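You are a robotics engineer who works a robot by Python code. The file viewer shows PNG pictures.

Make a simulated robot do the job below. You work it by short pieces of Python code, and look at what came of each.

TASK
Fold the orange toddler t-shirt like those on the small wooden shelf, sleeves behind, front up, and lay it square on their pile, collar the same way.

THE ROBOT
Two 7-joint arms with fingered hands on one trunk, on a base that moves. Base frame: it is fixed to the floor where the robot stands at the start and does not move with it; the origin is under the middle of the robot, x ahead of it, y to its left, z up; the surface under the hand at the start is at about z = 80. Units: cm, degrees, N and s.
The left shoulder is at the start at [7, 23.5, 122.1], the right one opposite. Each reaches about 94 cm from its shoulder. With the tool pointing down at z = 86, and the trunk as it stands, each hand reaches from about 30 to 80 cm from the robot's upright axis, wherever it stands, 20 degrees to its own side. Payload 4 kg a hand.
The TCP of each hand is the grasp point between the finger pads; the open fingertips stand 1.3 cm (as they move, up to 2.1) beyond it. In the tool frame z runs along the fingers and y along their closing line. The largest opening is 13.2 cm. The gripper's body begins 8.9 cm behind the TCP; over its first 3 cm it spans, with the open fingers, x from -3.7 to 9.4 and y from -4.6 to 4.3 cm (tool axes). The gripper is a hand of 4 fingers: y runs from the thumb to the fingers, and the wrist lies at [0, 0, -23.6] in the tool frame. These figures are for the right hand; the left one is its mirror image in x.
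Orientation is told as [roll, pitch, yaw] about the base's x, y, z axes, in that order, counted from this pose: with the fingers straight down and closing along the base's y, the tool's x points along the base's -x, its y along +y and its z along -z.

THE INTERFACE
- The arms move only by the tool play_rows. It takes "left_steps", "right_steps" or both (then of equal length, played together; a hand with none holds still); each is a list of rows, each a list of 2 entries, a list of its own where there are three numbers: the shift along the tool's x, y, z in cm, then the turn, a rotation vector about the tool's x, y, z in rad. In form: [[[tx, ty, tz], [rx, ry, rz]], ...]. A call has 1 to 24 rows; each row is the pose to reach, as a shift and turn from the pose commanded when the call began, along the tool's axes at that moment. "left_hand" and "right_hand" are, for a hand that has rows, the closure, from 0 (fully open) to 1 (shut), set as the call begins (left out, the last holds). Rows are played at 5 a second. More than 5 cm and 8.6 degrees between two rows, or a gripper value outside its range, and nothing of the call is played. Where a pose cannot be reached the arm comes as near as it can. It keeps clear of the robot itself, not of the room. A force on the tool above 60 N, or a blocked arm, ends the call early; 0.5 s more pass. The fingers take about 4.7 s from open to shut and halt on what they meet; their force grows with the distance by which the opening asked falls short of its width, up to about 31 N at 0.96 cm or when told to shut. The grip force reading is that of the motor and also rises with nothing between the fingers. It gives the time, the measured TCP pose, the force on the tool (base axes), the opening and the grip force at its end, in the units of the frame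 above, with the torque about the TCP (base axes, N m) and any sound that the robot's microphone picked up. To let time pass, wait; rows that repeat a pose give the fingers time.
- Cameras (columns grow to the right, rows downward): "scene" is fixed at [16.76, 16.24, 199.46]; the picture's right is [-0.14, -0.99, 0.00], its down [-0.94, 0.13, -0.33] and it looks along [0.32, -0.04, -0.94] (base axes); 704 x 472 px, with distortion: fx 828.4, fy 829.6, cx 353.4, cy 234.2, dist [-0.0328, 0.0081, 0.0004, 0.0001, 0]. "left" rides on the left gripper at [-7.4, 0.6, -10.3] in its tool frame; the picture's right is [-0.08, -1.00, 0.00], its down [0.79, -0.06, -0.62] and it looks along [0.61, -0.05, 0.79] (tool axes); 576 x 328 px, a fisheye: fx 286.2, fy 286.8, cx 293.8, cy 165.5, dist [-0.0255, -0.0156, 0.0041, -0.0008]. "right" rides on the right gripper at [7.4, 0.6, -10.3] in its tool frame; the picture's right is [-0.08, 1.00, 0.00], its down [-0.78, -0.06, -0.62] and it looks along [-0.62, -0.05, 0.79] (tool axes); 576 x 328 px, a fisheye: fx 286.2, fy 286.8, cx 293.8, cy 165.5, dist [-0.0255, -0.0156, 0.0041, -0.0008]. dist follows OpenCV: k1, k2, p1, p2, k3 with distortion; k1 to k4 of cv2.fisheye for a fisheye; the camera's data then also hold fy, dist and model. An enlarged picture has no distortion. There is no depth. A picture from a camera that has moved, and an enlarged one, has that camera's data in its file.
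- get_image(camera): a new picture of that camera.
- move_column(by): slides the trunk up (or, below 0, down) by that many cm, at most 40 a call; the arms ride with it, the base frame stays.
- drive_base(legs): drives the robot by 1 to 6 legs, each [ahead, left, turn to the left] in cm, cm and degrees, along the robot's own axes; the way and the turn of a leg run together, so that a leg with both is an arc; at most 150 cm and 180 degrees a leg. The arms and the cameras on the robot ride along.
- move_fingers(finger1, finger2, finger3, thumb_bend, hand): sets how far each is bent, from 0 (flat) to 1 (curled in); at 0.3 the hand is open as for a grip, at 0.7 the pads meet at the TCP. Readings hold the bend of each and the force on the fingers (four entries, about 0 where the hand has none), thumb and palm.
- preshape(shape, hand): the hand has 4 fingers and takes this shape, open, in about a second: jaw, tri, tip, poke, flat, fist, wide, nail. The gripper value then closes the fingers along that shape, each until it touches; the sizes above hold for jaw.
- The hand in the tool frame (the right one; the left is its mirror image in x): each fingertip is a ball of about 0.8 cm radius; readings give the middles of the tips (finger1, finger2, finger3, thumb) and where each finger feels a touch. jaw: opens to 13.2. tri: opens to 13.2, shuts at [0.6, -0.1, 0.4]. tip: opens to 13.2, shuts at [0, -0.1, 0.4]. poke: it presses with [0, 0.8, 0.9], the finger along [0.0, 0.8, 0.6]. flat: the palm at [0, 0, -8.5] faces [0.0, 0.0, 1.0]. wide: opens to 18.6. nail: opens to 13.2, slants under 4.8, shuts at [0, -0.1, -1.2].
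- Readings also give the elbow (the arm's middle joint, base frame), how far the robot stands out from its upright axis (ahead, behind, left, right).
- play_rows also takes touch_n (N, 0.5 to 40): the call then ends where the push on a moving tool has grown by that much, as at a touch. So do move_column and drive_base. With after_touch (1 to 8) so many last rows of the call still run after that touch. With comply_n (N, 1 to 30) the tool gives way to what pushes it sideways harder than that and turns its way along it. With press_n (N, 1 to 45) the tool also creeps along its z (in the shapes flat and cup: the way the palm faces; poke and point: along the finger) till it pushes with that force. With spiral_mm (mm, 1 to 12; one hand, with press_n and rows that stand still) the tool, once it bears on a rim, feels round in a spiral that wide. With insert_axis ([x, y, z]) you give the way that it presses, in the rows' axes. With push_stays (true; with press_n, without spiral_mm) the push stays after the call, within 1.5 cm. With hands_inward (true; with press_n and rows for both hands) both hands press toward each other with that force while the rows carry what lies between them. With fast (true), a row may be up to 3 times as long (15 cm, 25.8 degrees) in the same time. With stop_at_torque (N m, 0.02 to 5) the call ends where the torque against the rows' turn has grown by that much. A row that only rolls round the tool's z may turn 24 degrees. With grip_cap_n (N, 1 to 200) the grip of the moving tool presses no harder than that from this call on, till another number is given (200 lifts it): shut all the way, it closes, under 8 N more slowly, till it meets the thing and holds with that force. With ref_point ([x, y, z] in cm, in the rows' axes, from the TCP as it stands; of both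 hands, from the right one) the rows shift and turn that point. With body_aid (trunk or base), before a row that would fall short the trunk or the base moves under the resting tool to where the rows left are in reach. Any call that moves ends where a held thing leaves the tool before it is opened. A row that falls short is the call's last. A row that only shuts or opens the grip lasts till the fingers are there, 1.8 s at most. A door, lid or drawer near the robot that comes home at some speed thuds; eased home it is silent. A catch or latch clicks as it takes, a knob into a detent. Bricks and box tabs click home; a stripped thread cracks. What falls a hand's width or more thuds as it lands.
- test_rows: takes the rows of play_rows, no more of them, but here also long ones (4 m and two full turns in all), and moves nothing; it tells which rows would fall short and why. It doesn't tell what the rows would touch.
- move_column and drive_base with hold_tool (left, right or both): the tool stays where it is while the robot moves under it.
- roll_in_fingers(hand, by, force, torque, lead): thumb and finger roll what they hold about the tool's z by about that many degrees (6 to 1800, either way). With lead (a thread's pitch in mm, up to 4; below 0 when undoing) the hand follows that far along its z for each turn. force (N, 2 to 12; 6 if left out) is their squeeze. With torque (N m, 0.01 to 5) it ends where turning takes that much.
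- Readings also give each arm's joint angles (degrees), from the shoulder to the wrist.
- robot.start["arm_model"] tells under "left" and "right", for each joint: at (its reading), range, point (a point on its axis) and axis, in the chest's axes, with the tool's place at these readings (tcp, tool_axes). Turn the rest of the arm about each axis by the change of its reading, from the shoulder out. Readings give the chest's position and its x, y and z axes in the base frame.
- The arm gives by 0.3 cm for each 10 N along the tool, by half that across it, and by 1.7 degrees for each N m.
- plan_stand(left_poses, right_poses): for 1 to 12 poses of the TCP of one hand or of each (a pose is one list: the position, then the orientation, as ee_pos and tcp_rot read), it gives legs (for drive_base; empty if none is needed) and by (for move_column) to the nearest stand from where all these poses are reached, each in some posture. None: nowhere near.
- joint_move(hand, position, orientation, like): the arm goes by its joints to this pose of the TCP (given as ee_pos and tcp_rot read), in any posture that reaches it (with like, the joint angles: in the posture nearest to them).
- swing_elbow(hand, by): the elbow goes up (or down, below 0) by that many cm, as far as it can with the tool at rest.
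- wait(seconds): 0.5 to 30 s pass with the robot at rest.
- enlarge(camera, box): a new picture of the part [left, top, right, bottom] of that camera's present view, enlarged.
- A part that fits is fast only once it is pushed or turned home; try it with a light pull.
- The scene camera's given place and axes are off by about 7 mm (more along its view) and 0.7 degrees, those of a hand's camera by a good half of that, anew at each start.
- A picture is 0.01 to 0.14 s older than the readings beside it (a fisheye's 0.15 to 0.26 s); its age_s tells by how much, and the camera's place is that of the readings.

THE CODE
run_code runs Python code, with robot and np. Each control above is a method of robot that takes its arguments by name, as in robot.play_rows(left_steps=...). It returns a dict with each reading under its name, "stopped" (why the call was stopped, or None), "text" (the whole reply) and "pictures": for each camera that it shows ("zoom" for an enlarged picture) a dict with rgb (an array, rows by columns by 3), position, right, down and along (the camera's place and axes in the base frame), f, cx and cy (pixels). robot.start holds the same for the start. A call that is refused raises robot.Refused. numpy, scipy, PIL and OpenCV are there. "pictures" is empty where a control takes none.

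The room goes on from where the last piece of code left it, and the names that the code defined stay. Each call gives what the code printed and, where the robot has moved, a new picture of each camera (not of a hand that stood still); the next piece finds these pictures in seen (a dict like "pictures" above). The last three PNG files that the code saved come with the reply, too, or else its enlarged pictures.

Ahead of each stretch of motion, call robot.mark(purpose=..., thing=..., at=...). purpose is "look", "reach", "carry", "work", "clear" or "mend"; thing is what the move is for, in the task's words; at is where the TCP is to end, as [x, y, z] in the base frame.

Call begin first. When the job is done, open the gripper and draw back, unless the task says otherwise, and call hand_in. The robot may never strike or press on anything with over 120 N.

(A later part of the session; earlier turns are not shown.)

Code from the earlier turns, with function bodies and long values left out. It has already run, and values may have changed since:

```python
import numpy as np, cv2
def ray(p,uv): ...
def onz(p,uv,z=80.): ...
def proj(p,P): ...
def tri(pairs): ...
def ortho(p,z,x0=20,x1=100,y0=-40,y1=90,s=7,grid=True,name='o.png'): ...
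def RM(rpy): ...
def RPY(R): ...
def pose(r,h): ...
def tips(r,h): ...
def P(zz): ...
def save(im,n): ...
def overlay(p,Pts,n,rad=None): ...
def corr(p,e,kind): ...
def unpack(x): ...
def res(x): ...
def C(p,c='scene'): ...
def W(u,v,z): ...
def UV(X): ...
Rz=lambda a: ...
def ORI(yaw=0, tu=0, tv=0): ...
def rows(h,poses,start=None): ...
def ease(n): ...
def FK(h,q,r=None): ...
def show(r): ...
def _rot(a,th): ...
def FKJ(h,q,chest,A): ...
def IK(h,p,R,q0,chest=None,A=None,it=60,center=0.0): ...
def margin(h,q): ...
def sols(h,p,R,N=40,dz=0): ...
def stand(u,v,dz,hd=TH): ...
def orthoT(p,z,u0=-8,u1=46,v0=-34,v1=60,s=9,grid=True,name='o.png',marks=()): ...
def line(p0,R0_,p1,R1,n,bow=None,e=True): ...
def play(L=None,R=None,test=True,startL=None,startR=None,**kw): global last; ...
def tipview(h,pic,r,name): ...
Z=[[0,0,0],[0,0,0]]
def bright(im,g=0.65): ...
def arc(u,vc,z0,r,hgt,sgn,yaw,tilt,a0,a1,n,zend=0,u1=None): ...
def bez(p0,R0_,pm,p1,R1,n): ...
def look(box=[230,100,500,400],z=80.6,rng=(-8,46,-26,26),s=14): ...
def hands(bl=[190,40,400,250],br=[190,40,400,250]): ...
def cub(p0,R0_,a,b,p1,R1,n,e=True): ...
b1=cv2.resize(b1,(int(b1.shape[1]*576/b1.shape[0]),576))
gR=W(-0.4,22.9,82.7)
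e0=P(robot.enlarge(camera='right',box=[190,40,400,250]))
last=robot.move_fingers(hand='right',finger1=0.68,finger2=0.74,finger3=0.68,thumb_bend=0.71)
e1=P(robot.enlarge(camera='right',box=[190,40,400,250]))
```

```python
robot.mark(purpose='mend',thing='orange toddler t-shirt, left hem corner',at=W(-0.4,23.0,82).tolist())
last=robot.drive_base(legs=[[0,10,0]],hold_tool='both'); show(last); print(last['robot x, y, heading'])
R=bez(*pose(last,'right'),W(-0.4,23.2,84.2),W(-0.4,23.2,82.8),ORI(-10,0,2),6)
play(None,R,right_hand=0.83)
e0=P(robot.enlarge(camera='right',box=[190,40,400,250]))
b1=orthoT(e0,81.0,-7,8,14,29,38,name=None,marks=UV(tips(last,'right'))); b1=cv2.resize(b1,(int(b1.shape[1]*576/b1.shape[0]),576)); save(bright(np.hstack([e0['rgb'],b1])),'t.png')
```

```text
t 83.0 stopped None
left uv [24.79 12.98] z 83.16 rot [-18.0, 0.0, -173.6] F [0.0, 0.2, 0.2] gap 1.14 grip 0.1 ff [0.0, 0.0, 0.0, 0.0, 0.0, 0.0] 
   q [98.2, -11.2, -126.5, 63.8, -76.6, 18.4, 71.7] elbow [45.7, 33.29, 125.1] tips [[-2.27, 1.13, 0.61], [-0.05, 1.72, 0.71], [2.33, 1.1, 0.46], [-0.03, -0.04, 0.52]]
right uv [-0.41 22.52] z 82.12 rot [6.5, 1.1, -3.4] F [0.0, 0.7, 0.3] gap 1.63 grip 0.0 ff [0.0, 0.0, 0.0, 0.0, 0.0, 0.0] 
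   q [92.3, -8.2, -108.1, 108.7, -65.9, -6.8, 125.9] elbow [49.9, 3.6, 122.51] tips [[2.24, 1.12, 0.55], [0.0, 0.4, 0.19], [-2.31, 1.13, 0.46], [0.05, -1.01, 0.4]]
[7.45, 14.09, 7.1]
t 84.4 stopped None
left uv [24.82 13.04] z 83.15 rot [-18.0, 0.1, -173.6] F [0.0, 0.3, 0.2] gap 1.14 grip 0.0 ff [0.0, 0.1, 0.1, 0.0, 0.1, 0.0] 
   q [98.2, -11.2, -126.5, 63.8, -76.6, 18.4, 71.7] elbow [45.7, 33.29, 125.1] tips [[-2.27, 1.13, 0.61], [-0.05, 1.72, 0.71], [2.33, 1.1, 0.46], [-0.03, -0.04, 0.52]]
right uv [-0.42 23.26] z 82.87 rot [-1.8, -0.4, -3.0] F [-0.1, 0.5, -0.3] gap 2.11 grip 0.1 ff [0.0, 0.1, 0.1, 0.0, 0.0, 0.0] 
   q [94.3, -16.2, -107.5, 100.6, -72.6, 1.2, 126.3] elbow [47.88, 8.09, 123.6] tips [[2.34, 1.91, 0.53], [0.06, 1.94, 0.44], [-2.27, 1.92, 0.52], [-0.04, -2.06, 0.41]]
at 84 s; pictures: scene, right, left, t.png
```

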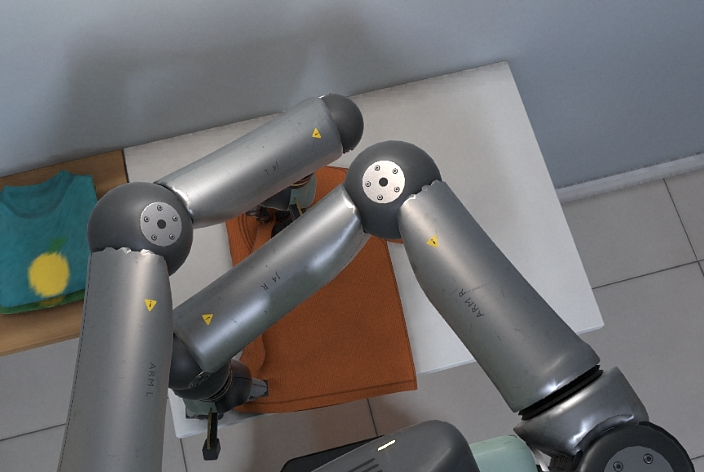

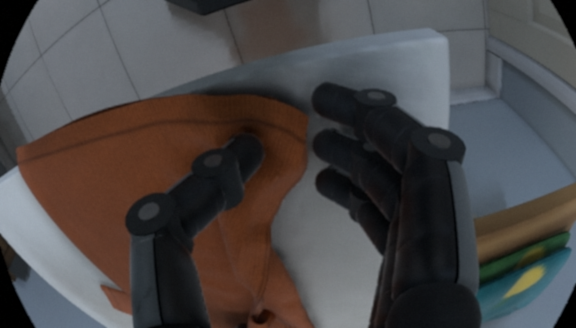

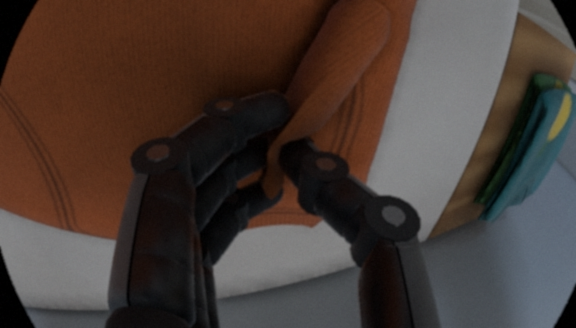

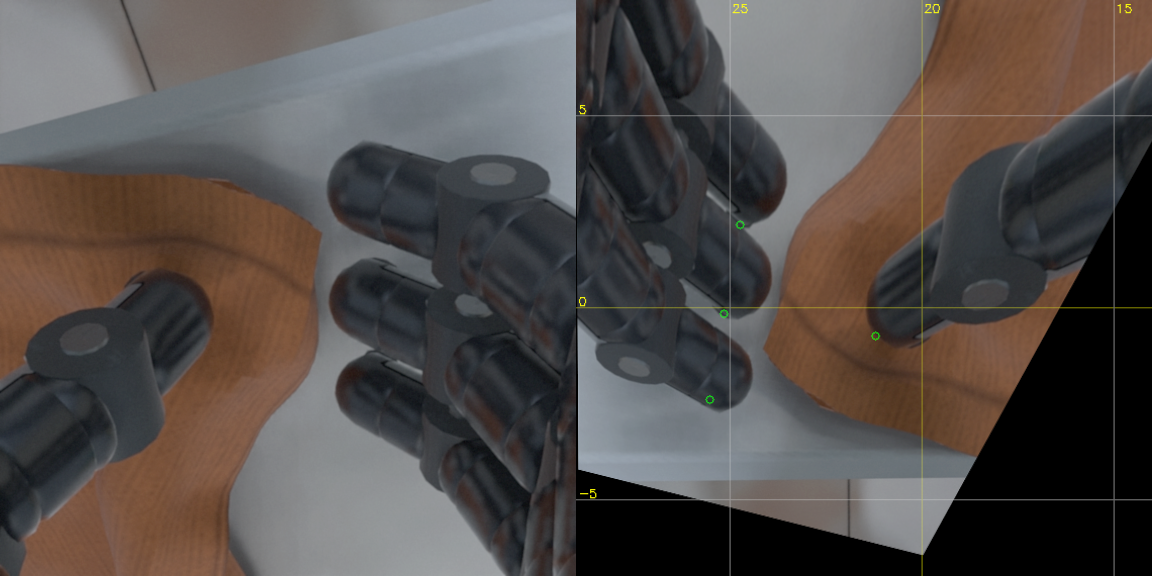

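```python
last=robot.play_rows(right_steps=[[[0,-0.25,0.2],[0,0,0]]]+[[[0,-0.5,0.4],[0,0,0]]]*5,press_n=7); show(last)
e0=P(robot.enlarge(camera='right',box=[190,40,400,250]))
last=robot.move_fingers(hand='right',finger1=0.69,finger2=0.72,finger3=0.69,thumb_bend=0.72); show(last); print(last['right_bend'])
e1=P(robot.enlarge(camera='right',box=[190,40,400,250])); save(np.hstack([bright(e0['rgb']),bright(e1['rgb'])]),'t.png')
```

```text
t 85.9 stopped None
left uv [24.81 13.02] z 83.14 rot [-18.0, 0.1, -173.6] F [-0.1, 0.2, 0.2] gap 1.14 grip 0.2 ff [0.0, 0.0, 0.0, 0.0, 0.1, 0.0] 
   q [98.2, -11.2, -126.5, 63.7, -76.6, 18.4, 71.7] elbow [45.7, 33.29, 125.1] tips [[-2.27, 1.13, 0.61], [-0.05, 1.72, 0.71], [2.33, 1.1, 0.46], [-0.03, -0.04, 0.52]]
right uv [-0.48 22.77] z 81.79 rot [-1.6, -0.4, -3.0] F [0.8, 0.8, 6.6] gap 2.27 grip 0.0 ff [2.9, 0.8, 0.1, 0.0, 0.1, 0.0] 
   q [93.1, -15.7, -108.7, 100.9, -71.9, -0.2, 126.0] elbow [48.11, 7.78, 122.9] tips [[2.34, 1.91, 0.53], [0.06, 1.94, 0.44], [-2.27, 1.92, 0.52], [0.01, -2.15, 0.32]]
t 86.8 stopped None
left uv [24.8  13.03] z 83.15 rot [-18.0, 0.1, -173.6] F [0.0, 0.2, 0.2] gap 1.14 grip 0.0 ff [0.0, 0.0, 0.0, 0.1, 0.1, 0.0] 
   q [98.2, -11.2, -126.5, 63.7, -76.6, 18.4, 71.7] elbow [45.7, 33.29, 125.1] tips [[-2.27, 1.13, 0.61], [-0.05, 1.72, 0.71], [2.33, 1.1, 0.46], [-0.03, -0.04, 0.52]]
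right uv [-0.51 22.84] z 81.84 rot [-1.5, -0.2, -3.0] F [0.2, 1.7, 7.7] gap 1.7 grip 1.8 ff [3.9, 0.0, 0.0, 0.0, 0.2, 0.0] 
   q [93.1, -15.6, -108.6, 100.9, -71.8, -0.2, 126.0] elbow [48.11, 7.68, 122.9] tips [[2.28, 1.22, 0.63], [0.07, 1.04, 0.48], [-2.25, 0.88, 0.62], [-0.01, -0.96, 0.32]]
[0.67, 0.69, 0.69, 0.69]
at 87 s; pictures: scene, right, t.png
```

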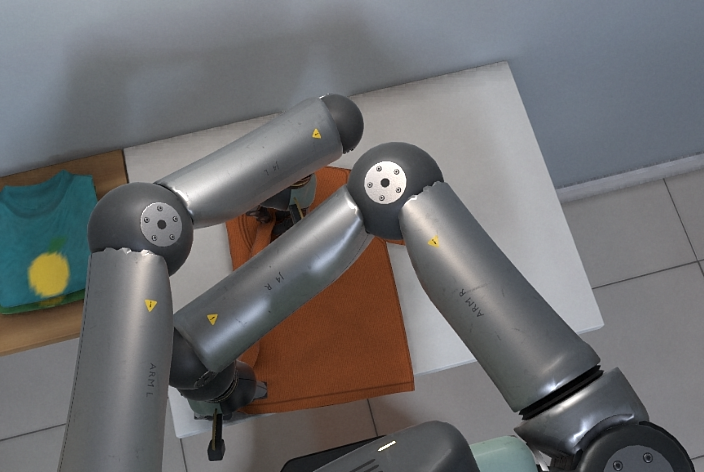

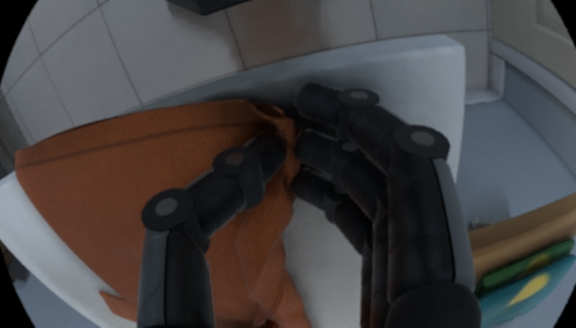

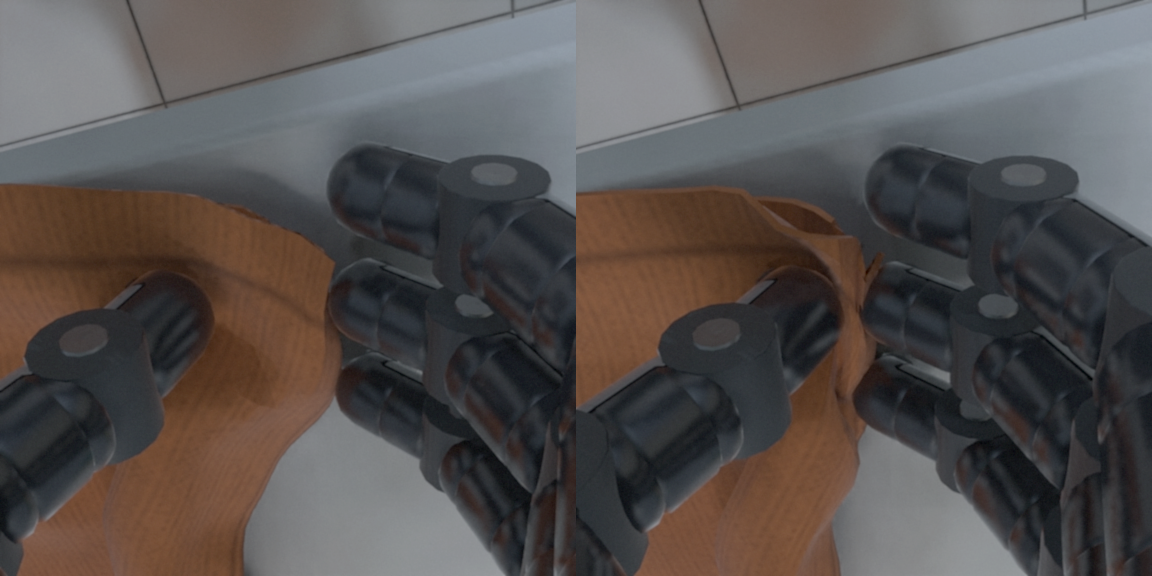

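```python
gR=W(-2.5,15.4,83.0)
robot.mark(purpose='work',thing='orange toddler t-shirt, fold the left hem corner in',at=gR.tolist())
play(None,cub(*pose(last,'right'),W(-1.2,23,86.3),W(-2.5,16.5,86.5),gR,ORI(0,0,-28),14))
look([170,100,470,420],rng=(-10,44,-18,34)); hands([100,0,480,280],[130,20,450,328]);
```

```text
t 90.8 stopped None
left uv [24.84 12.93] z 83.13 rot [-18.0, 0.1, -173.6] F [0.0, 0.1, 0.2] gap 1.14 grip 0.0 ff [0.0, 0.0, 0.0, 0.0, 0.1, 0.0] 
   q [98.3, -11.2, -126.5, 63.8, -76.6, 18.4, 71.7] elbow [45.7, 33.29, 125.1] tips [[-2.27, 1.13, 0.61], [-0.05, 1.72, 0.71], [2.33, 1.1, 0.46], [-0.03, -0.04, 0.52]]
right uv [-2.54 15.38] z 82.86 rot [27.5, -0.1, 6.7] F [0.2, -0.2, 0.3] gap 1.63 grip 0.1 ff [0.0, 0.0, 0.0, 0.0, 0.0, 0.0] 
   q [85.3, 22.5, -111.6, 132.8, -46.5, -25.7, 97.8] elbow [51.19, -14.81, 118.2] tips [[2.27, 1.1, 0.61], [0.01, 0.99, 0.55], [-2.25, 0.88, 0.62], [-0.01, -0.96, 0.32]]
at 91 s; pictures: scene, right, o.png, t.png
```

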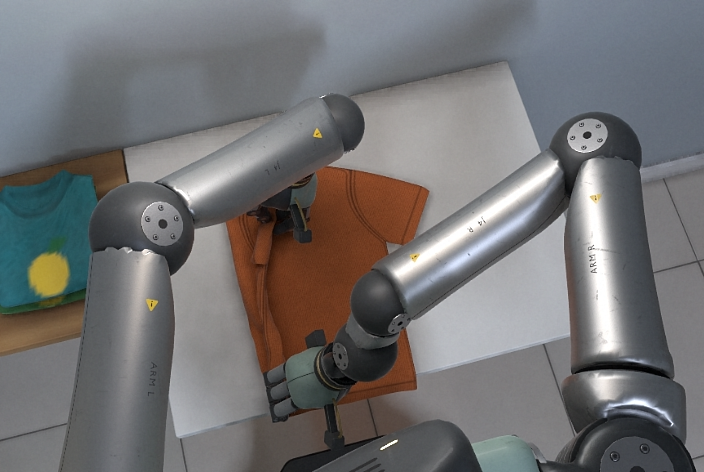

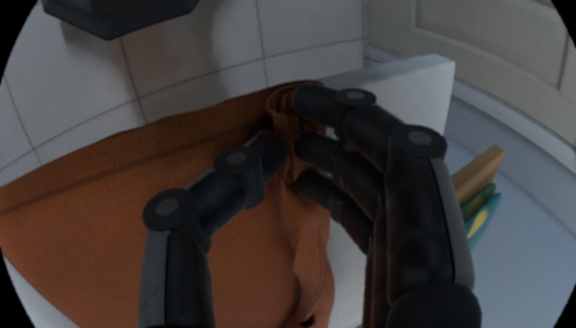

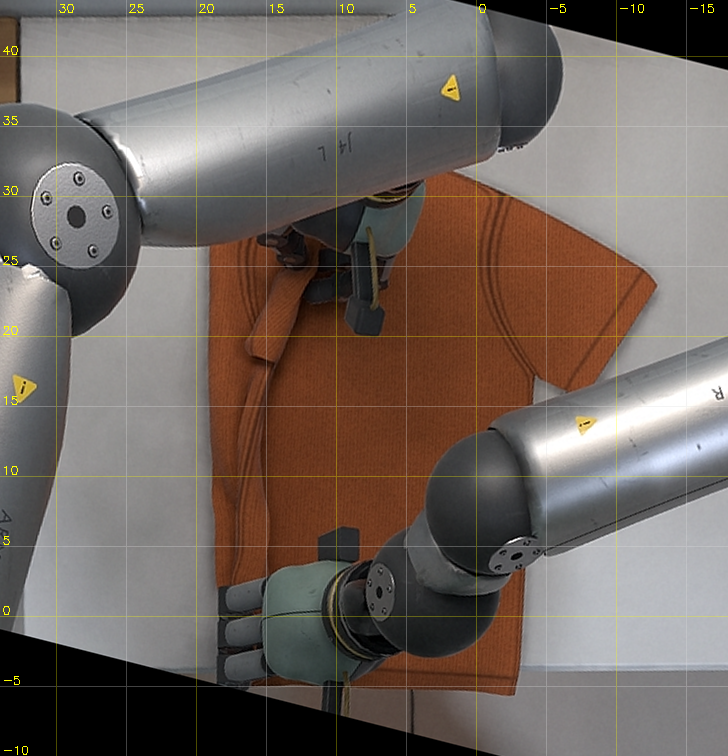

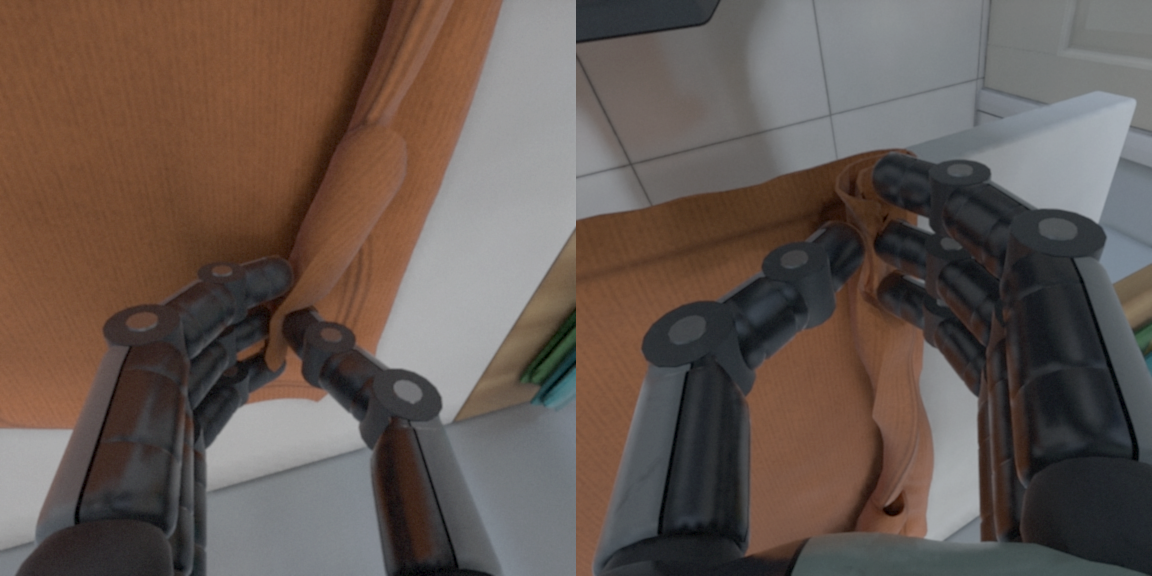

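```python
robot.mark(purpose='clear',thing='orange toddler t-shirt, left flap',at=W(-1.5,8.5,88).tolist())
L=line(*pose(last,'left'),W(24.8,6.0,82.8),ORI(180,0,-3),10,e=False)+line(W(24.8,6.0,82.8),ORI(180,0,-3),W(22,4.0,89),ORI(180),5)
R=line(*pose(last,'right'),W(-2.4,10.0,82.9),ORI(0,0,-5),10,e=False)+line(W(-2.4,10.0,82.9),ORI(0,0,-5),W(-1.5,7.0,89),ORI(0),5)
play(L,R,left_hand=0.82,right_hand=0.82)
look([170,100,470,420],rng=(-10,44,-18,34)); hands([100,0,520,280],[130,20,520,328]);
```

```text
t 94.3 stopped None
left uv [21.88  4.08] z 89.03 rot [-0.3, -0.2, -173.4] F [0.0, -0.1, 0.2] gap 2.27 grip 0.0 ff [0.0, 0.0, 0.0, 0.1, 0.0, 0.0] 
   q [102.6, -3.4, -112.3, 76.8, -70.5, 17.4, 80.2] elbow [45.6, 37.71, 128.49] tips [[-2.31, 2.07, 0.59], [0.02, 2.05, 0.47], [2.33, 2.06, 0.57], [0.03, -2.14, 0.43]]
right uv [-1.5   6.96] z 88.97 rot [0.1, -0.2, 6.9] F [0.0, 0.4, -0.4] gap 2.32 grip 0.0 ff [0.1, 0.0, 0.1, 0.1, 0.0, 0.0] 
   q [105.4, 10.6, -107.1, 134.7, -69.6, 0.7, 122.2] elbow [51.11, -7.59, 130.4] tips [[2.28, 2.04, 0.49], [0.01, 2.03, 0.54], [-2.28, 2.04, 0.61], [0.0, -2.21, 0.39]]
at 94 s; pictures: scene, right, left, o.png, t.png
```

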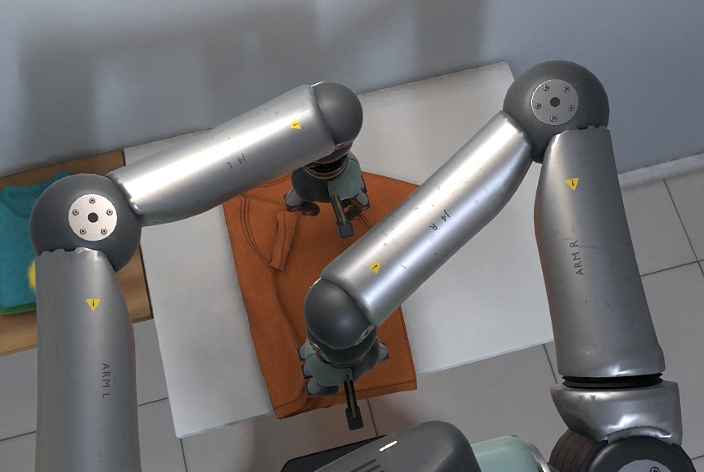

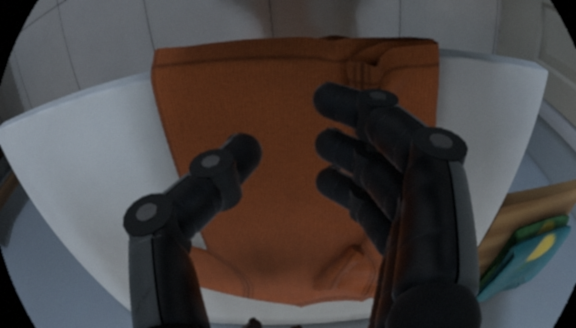

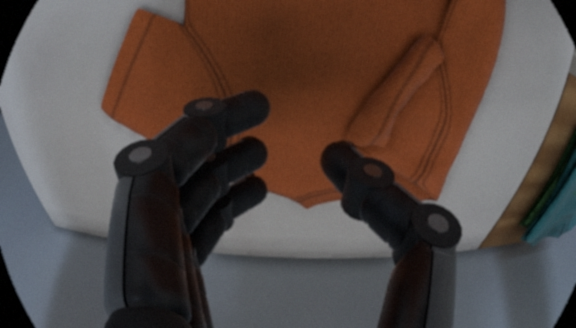

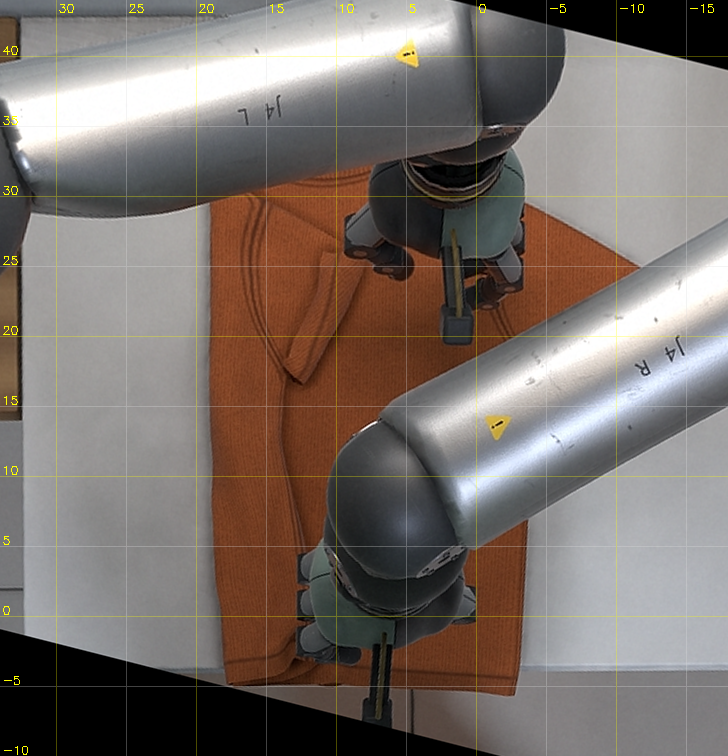

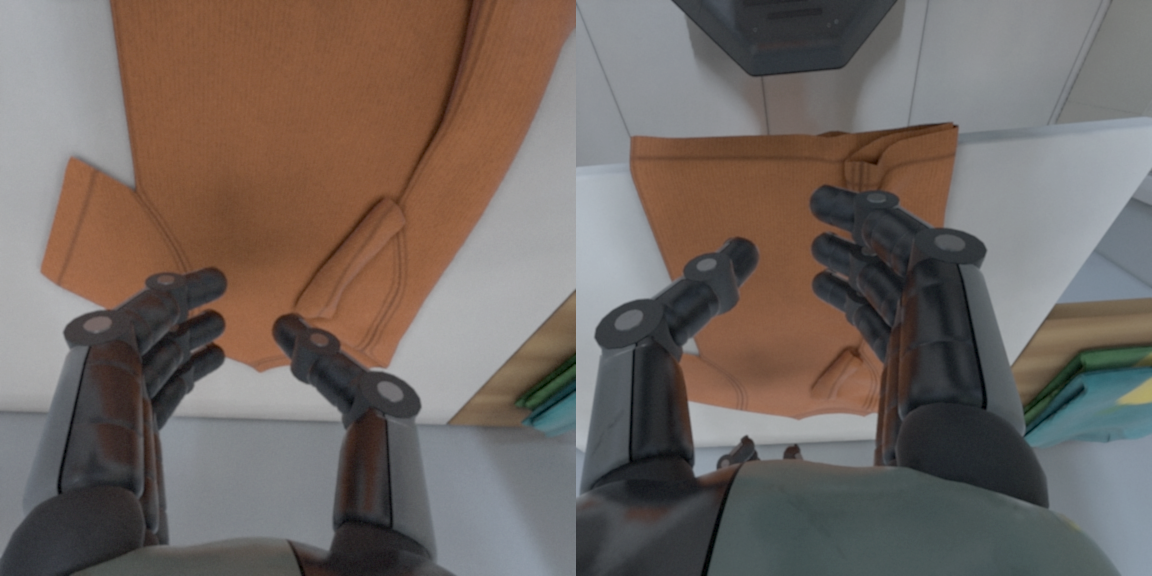

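```python
gL=W(-1.6,-1.0,85.0); gR=W(22.3,-10.0,85.3)
robot.mark(purpose='reach',thing='orange toddler t-shirt, right sleeve and right hem corner',at=gR.tolist())
L=cub(*pose(last,'left'),W(18,14,91),W(-1,14,91),gL,ORI(180),16)
R=cub(*pose(last,'right'),W(-1,-10,91),W(15,-15,91),gR,ORI(0),16)
play(L,R,left_hand=0.83,right_hand=0.83)
a,b=hands([150,0,430,260],[150,0,430,260])
a1=orthoT(a,80.6,-8,8,-9,7,36,name=None,marks=UV(tips(last,'left'))); b1=orthoT(b,80.6,14,30,-17,-1,36,name=None,marks=UV(tips(last,'right'))); save(bright(np.hstack([a1,b1])),'h.png')
look([200,120,470,420],rng=(-10,40,-18,26));
```

```text
t 98.1 stopped None
left uv [-1.59 -1.15] z 84.98 rot [0.2, 0.0, -173.2] F [0.1, 0.0, 0.0] gap 2.26 grip 0.1 ff [0.0, 0.1, 0.0, 0.0, 0.0, 0.1] 
   q [99.1, -11.9, -107.3, 110.3, -68.8, 1.6, 120.9] elbow [45.41, 32.42, 126.6] tips [[-2.31, 2.07, 0.59], [0.0, 1.88, 0.54], [2.33, 2.06, 0.57], [0.03, -2.14, 0.43]]
right uv [22.3  -9.99] z 85.25 rot [0.1, 0.2, 6.9] F [0.0, 0.6, -0.2] gap 2.21 grip 0.1 ff [0.1, 0.1, 0.0, 0.0, 0.0, 0.0] 
   q [102.9, 33.4, -119.4, 98.1, -66.5, 7.7, 63.6] elbow [49.1, -21.41, 127.49] tips [[2.27, 1.79, 0.5], [0.05, 1.82, 0.61], [-2.28, 2.04, 0.61], [-0.02, -2.03, 0.39]]
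at 98 s; pictures: scene, right, left, t.png, h.png, o.png
```

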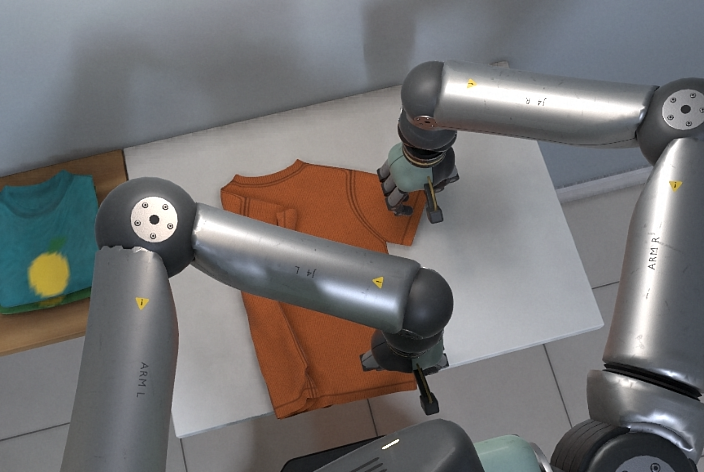

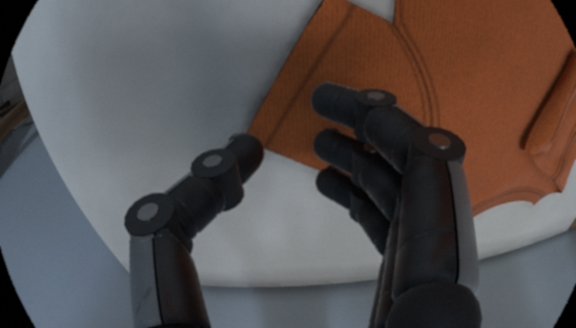

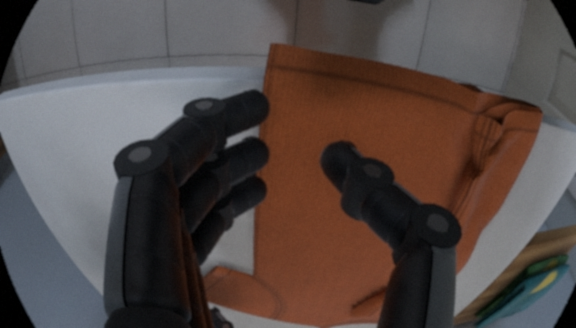

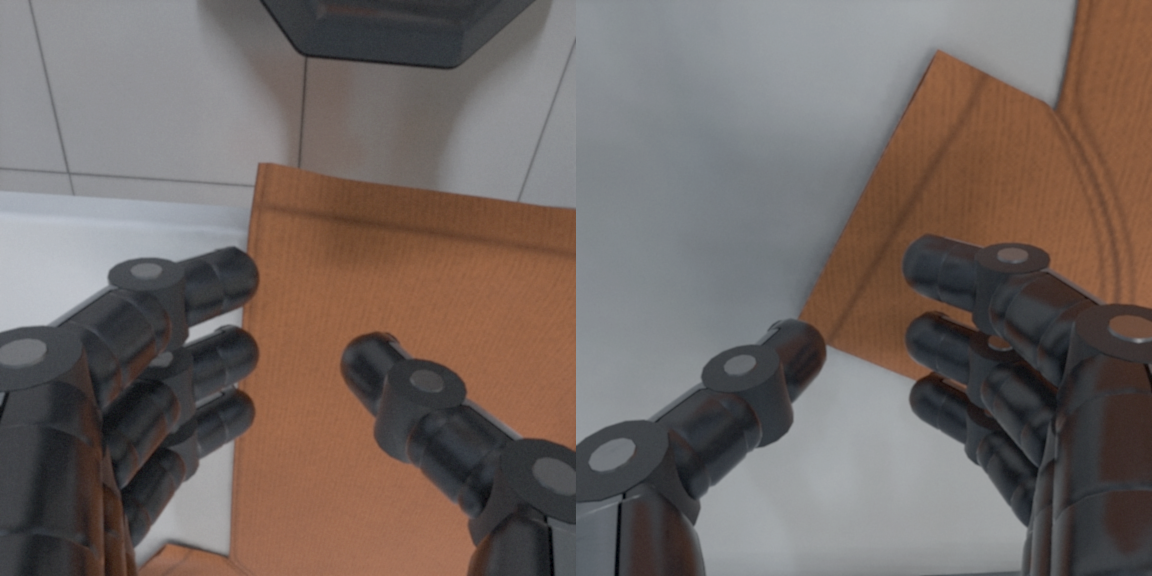

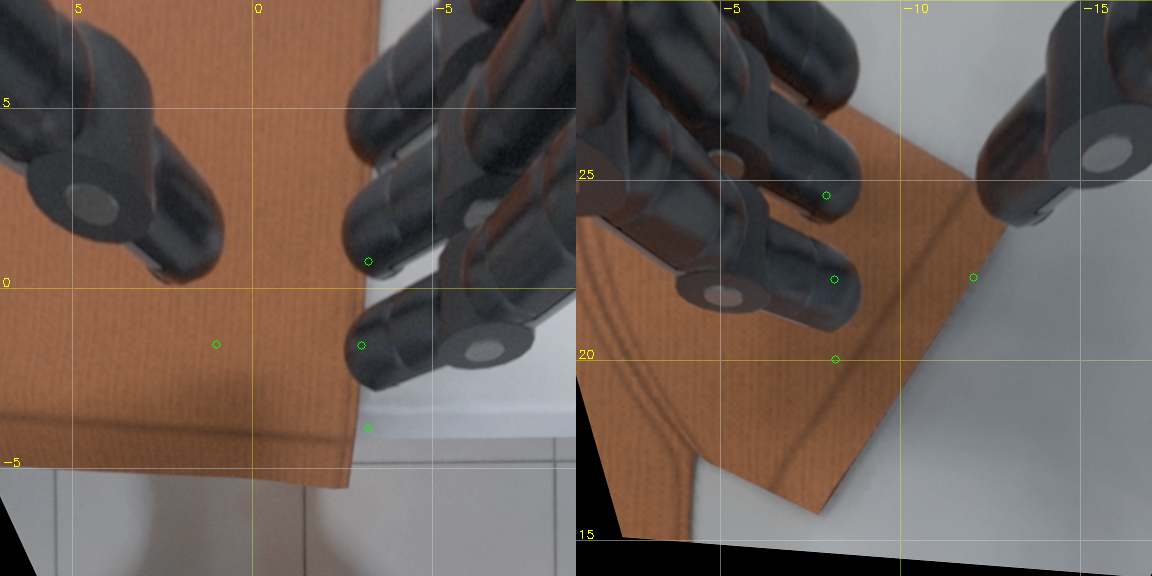

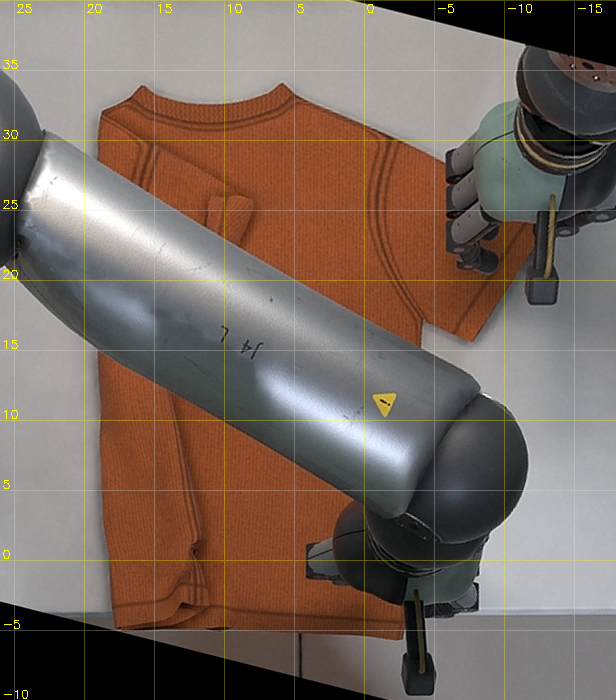

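```python
gL=W(-1.4,-0.95,82.0); gR=W(22.4,-9.85,82.3)
play(line(*pose(last,'left'),gL,ORI(180),4),line(*pose(last,'right'),gR,ORI(0,0,-2.5),4))
last=robot.play_rows(left_steps=[Z]*6,right_steps=[Z]*6,press_n=7); show(last)
robot.mark(purpose='work',thing='orange toddler t-shirt, pinch the right side',at=last['right_ee_pos'])
last=robot.move_fingers(hand='right',finger1=0.68,finger2=0.72,finger3=0.68,thumb_bend=0.73)
last=robot.move_fingers(hand='left',finger1=0.69,finger2=0.72,finger3=0.69,thumb_bend=0.72); show(last)
hands();
```

```text
t 99.5 stopped None
left uv [-1.34 -0.99] z 81.93 rot [0.1, -0.1, -172.8] F [0.2, -0.1, 0.2] gap 2.26 grip 0.0 ff [0.0, 0.1, 0.1, 0.0, 0.0, 0.0] 
   q [95.9, -12.5, -110.9, 108.1, -67.1, -1.4, 119.4] elbow [45.58, 32.1, 124.52] tips [[-2.31, 2.07, 0.59], [0.0, 1.88, 0.54], [2.33, 2.06, 0.57], [0.03, -2.14, 0.43]]
right uv [22.41 -9.9 ] z 82.28 rot [2.3, 0.0, 6.9] F [0.0, 0.2, 0.2] gap 2.21 grip 0.0 ff [0.1, 0.0, 0.0, 0.0, 0.0, 0.1] 
   q [99.3, 34.4, -119.8, 96.5, -62.8, 5.8, 61.6] elbow [49.22, -21.89, 125.49] tips [[2.27, 1.79, 0.5], [0.05, 1.82, 0.61], [-2.28, 2.04, 0.61], [-0.02, -2.03, 0.39]]
t 101.2 stopped None
left uv [-1.37 -0.94] z 81.19 rot [-0.1, 0.1, -172.8] F [0.4, 0.9, 7.9] gap 2.3 grip 0.1 ff [0.0, 0.1, 0.1, 0.0, 0.0, 0.0] 
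   q [95.0, -12.9, -111.7, 107.2, -66.8, -2.1, 118.9] elbow [45.61, 31.91, 123.89] tips [[-2.31, 1.89, 0.47], [0.0, 1.88, 0.54], [2.29, 2.01, 0.48], [-0.05, -2.14, 0.31]]
right uv [22.42 -9.86] z 82.0 rot [2.1, -0.1, 6.9] F [-0.9, -0.6, 8.0] gap 2.26 grip 0.0 ff [0.0, 0.1, 0.1, 0.0, 0.0, 0.0] 
   q [98.8, 34.0, -119.8, 96.0, -62.7, 5.6, 61.5] elbow [49.29, -21.71, 125.32] tips [[2.27, 1.79, 0.5], [-0.03, 1.81, 0.48], [-2.4, 1.9, 0.51], [-0.02, -2.0, 0.43]]
t 103.0 stopped None
left uv [-1.39 -1.01] z 81.16 rot [0.2, 0.1, -172.8] F [0.2, -0.4, 5.8] gap 1.49 grip 0.0 ff [0.0, 0.0, 0.0, 0.0, 0.1, 0.0] 
   q [95.0, -12.8, -111.7, 107.4, -66.7, -2.3, 118.9] elbow [45.6, 32.0, 123.9] tips [[-2.3, 1.01, 0.47], [-0.1, 0.93, 0.42], [2.32, 0.97, 0.52], [0.05, -0.88, 0.31]]
right uv [22.49 -9.71] z 81.95 rot [2.6, -0.2, 7.0] F [-0.2, 1.8, 5.9] gap 1.49 grip 0.1 ff [0.0, 0.1, 0.0, 0.1, 0.0, 0.1] 
   q [98.8, 34.2, -119.7, 96.1, -62.3, 5.5, 61.3] elbow [49.2, -21.81, 125.29] tips [[2.22, 1.13, 0.48], [0.01, 0.92, 0.49], [-2.38, 1.08, 0.52], [0.0, -0.81, 0.18]]
at 103 s; pictures: scene, right, left, t.png
```

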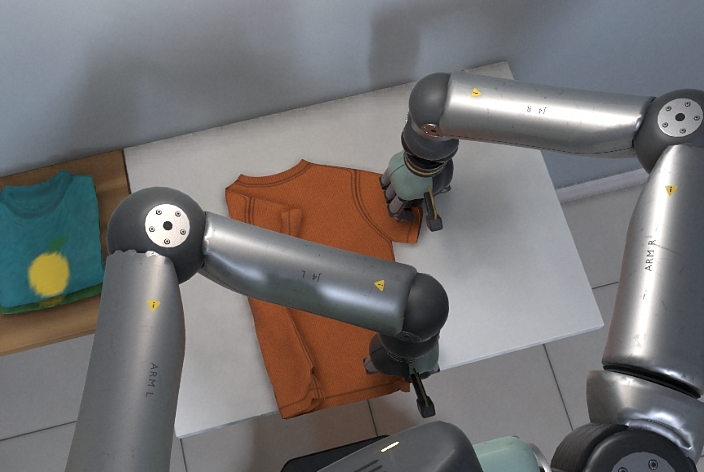

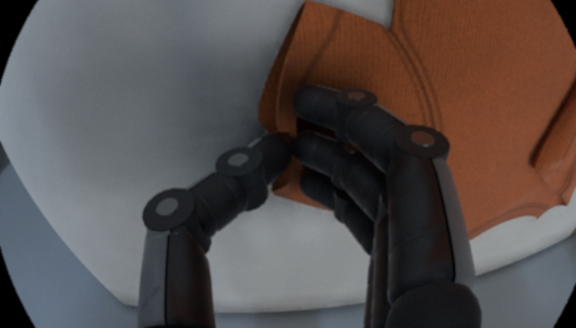

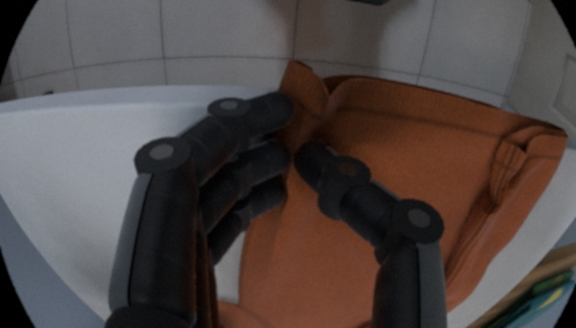

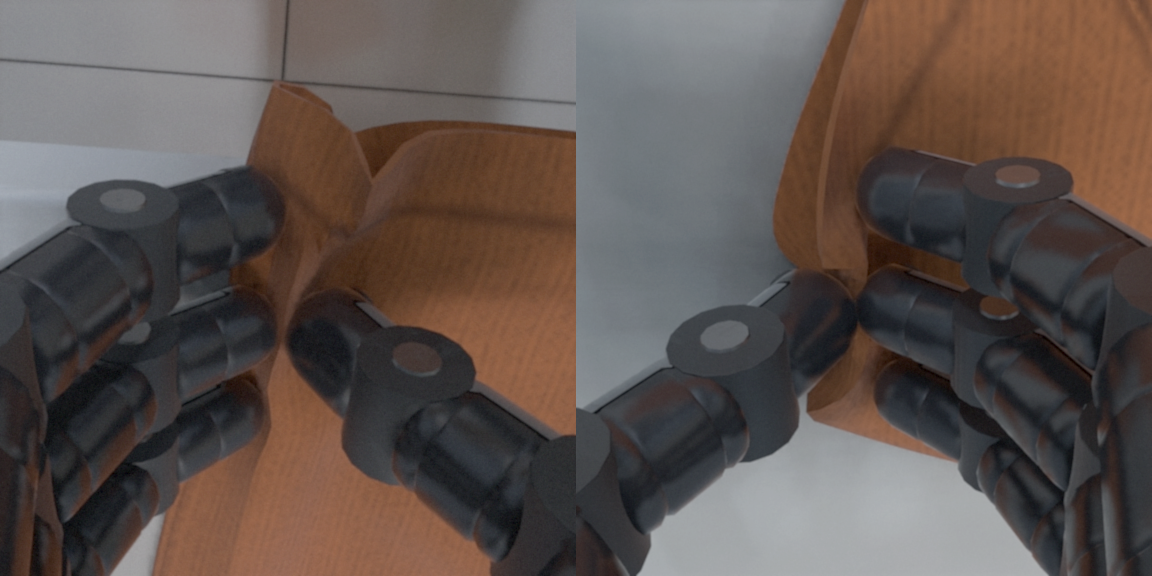

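```python
robot.mark(purpose='work',thing='orange toddler t-shirt, fold the right side in',at=W(22.8,11,83.4).tolist())
Rf=cub(*pose(last,'right'),W(22.5,-7.5,92.5),W(22.8,9.0,92.5),W(22.8,11.0,83.4),ORI(0,0,15),22)
Lf=cub(*pose(last,'left'),W(-1.4,-0.6,85.0),W(-1.4,4.0,85.5),W(-1.5,4.8,82.3),ORI(180,0,28),22)
print(robot.test_rows(left_steps=rows('left',Lf),right_steps=rows('right',Rf))['text'])
play(Lf[:8],Rf[:8])
look([200,120,470,420],rng=(-10,40,-18,26)); hands([130,0,450,300],[130,0,450,300]);
```

```text
every row is in reach
left fingertips at the last pose, as now bent (base frame): [[35.8, 11.4, 82.1], [38.1, 11.9, 82.1], [40.4, 12.0, 82.1], [37.9, 13.5, 81.4]]
right fingertips at the last pose, as now bent (base frame): [[58.9, 22.3, 82.4], [61.2, 22.4, 82.4], [63.5, 22.9, 82.4], [61.4, 20.8, 83.2]]
t 105.7 stopped None
left uv [-1.33  0.58] z 83.59 rot [9.1, -0.2, -172.9] F [0.1, -0.2, -0.1] gap 1.49 grip 0.1 ff [0.0, 0.0, 0.1, 0.0, 0.1, 0.0] 
   q [95.8, -1.9, -109.4, 118.6, -61.9, -8.5, 117.8] elbow [46.11, 38.59, 124.6] tips [[-2.3, 1.01, 0.47], [-0.1, 0.93, 0.42], [2.32, 0.97, 0.52], [0.05, -0.88, 0.31]]
right uv [22.53 -3.98] z 88.82 rot [-3.3, 0.2, 6.9] F [-0.1, 0.4, -0.2] gap 1.46 grip 0.0 ff [0.0, 0.0, 0.1, 0.1, 0.0, 0.0] 
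   q [106.0, 23.1, -117.1, 95.9, -71.2, 11.4, 71.3] elbow [50.5, -15.39, 129.88] tips [[2.22, 1.13, 0.48], [0.02, 0.76, 0.41], [-2.25, 1.17, 0.58], [0.1, -0.78, 0.17]]
at 106 s; pictures: scene, right, left, o.png, t.png
```

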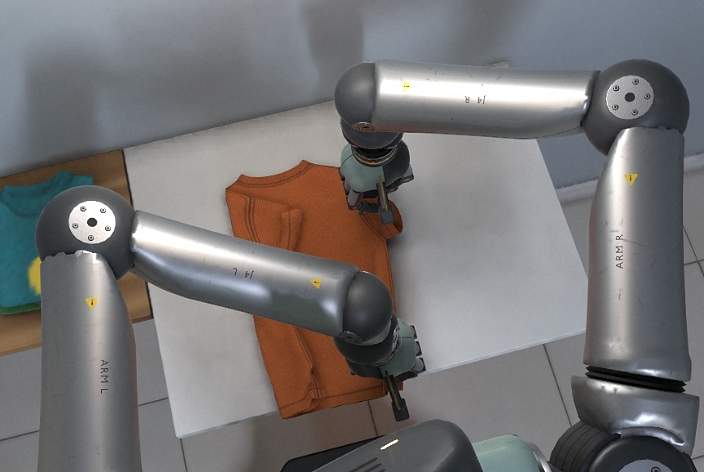

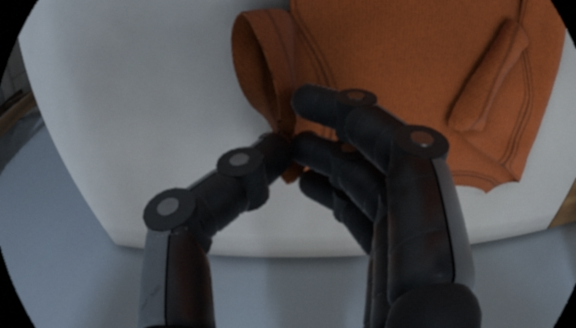

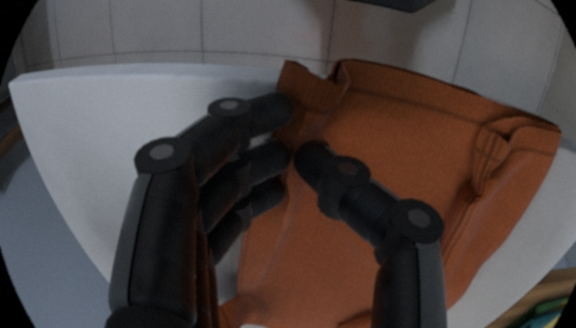

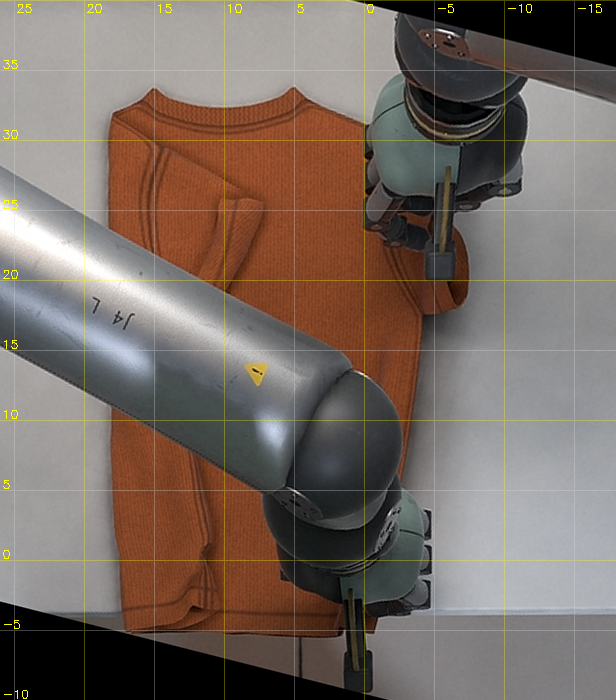

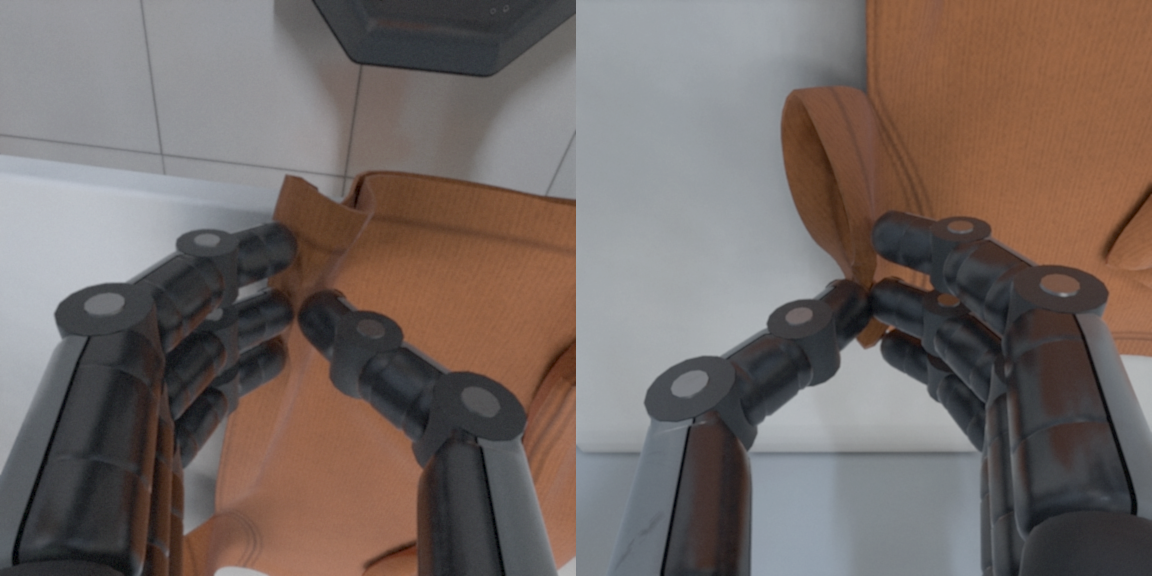

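```python
Rf=cub(*pose(last,'right'),W(22.7,0.5,92.0),W(22.8,10.0,90.5),W(22.8,12.4,83.6),ORI(0,0,14),15)
Lf=cub(*pose(last,'left'),W(-1.4,2.0,84.6),W(-1.4,4.4,84.4),W(-1.5,5.2,82.4),ORI(180,0,28),15)
play(Lf,Rf)
look([200,120,470,420],rng=(-10,40,-18,26)); hands([130,0,450,328],[100,0,480,300]);
```

```text
t 108.2 stopped stopped in row 11 (right hand): the held thing left the tool; the commanded pose is now the measured one
left uv [-1.42  4.34] z 83.72 rot [22.8, 0.1, -173.4] F [0.5, -0.1, 0.3] gap 1.47 grip 0.1 ff [0.1, 0.0, 0.0, 0.0, 0.0, 0.0] 
   q [91.3, 16.9, -112.3, 130.5, -49.7, -20.3, 104.2] elbow [44.29, 49.8, 121.8] tips [[-2.3, 1.01, 0.47], [-0.1, 0.93, 0.42], [2.32, 0.97, 0.52], [0.05, -0.88, 0.31]]
right uv [22.88  9.02] z 88.27 rot [-11.2, 0.1, 6.7] F [0.1, 0.3, 0.0] gap 1.42 grip 0.0 ff [0.1, 0.0, 0.0, 0.0, 0.0, 0.0] 
   q [106.8, -5.1, -122.8, 77.5, -71.4, 21.8, 80.0] elbow [49.59, 1.4, 130.49] tips [[2.22, 1.13, 0.48], [0.02, 0.76, 0.41], [-2.25, 1.17, 0.58], [0.07, -0.58, 0.23]]
at 108 s; pictures: scene, right, left, o.png, t.png
```

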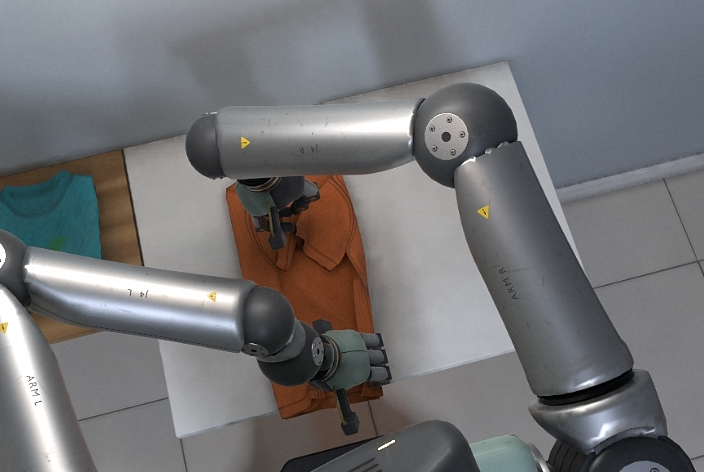

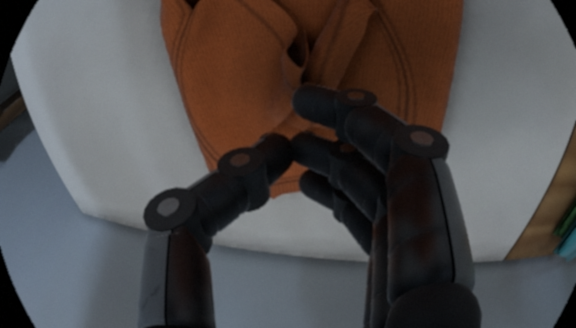

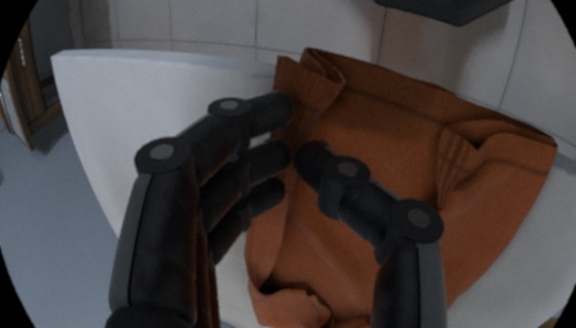

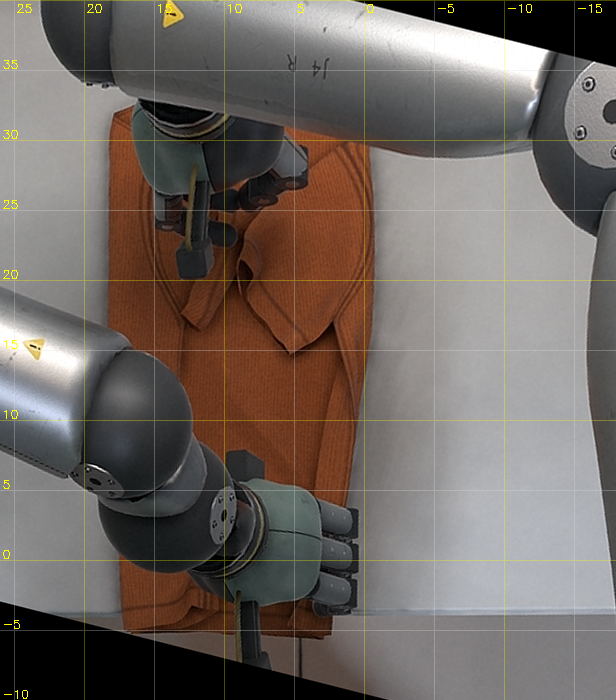

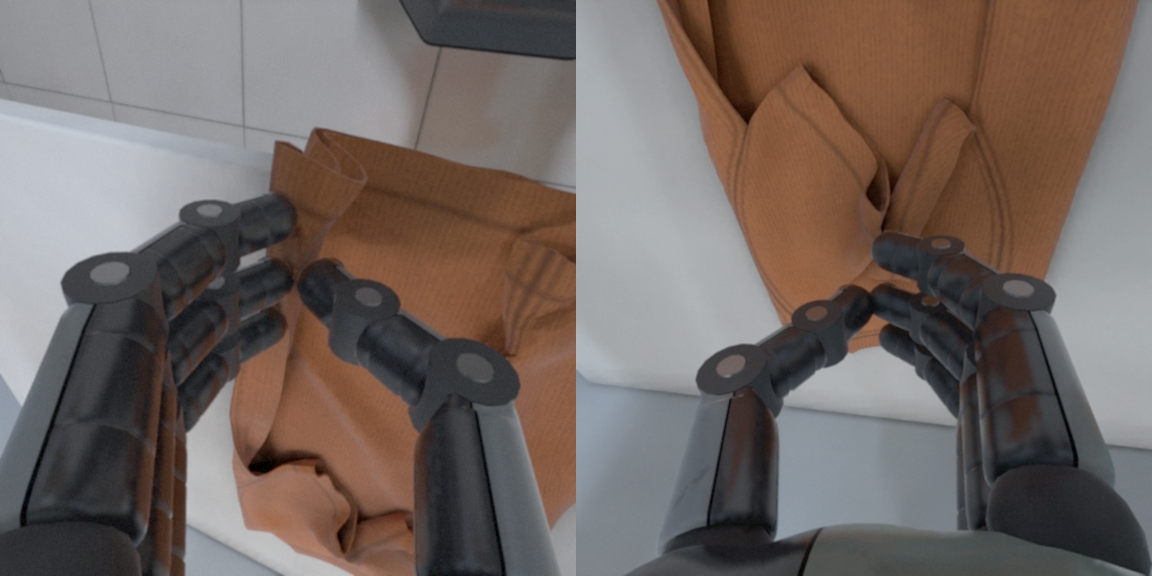

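```python
e=P(robot.enlarge(camera='right',box=[165,0,385,200])); c=P(robot.enlarge(camera='scene',box=[260,165,385,290])); l=P(robot.enlarge(camera='left',box=[225,230,365,328]))
save(np.hstack([bright(e['rgb']),bright(l['rgb'])]),'t.png'); save(bright(c['rgb'],0.8),'c.png')
```

```text
at 108 s; pictures: t.png, c.png
```

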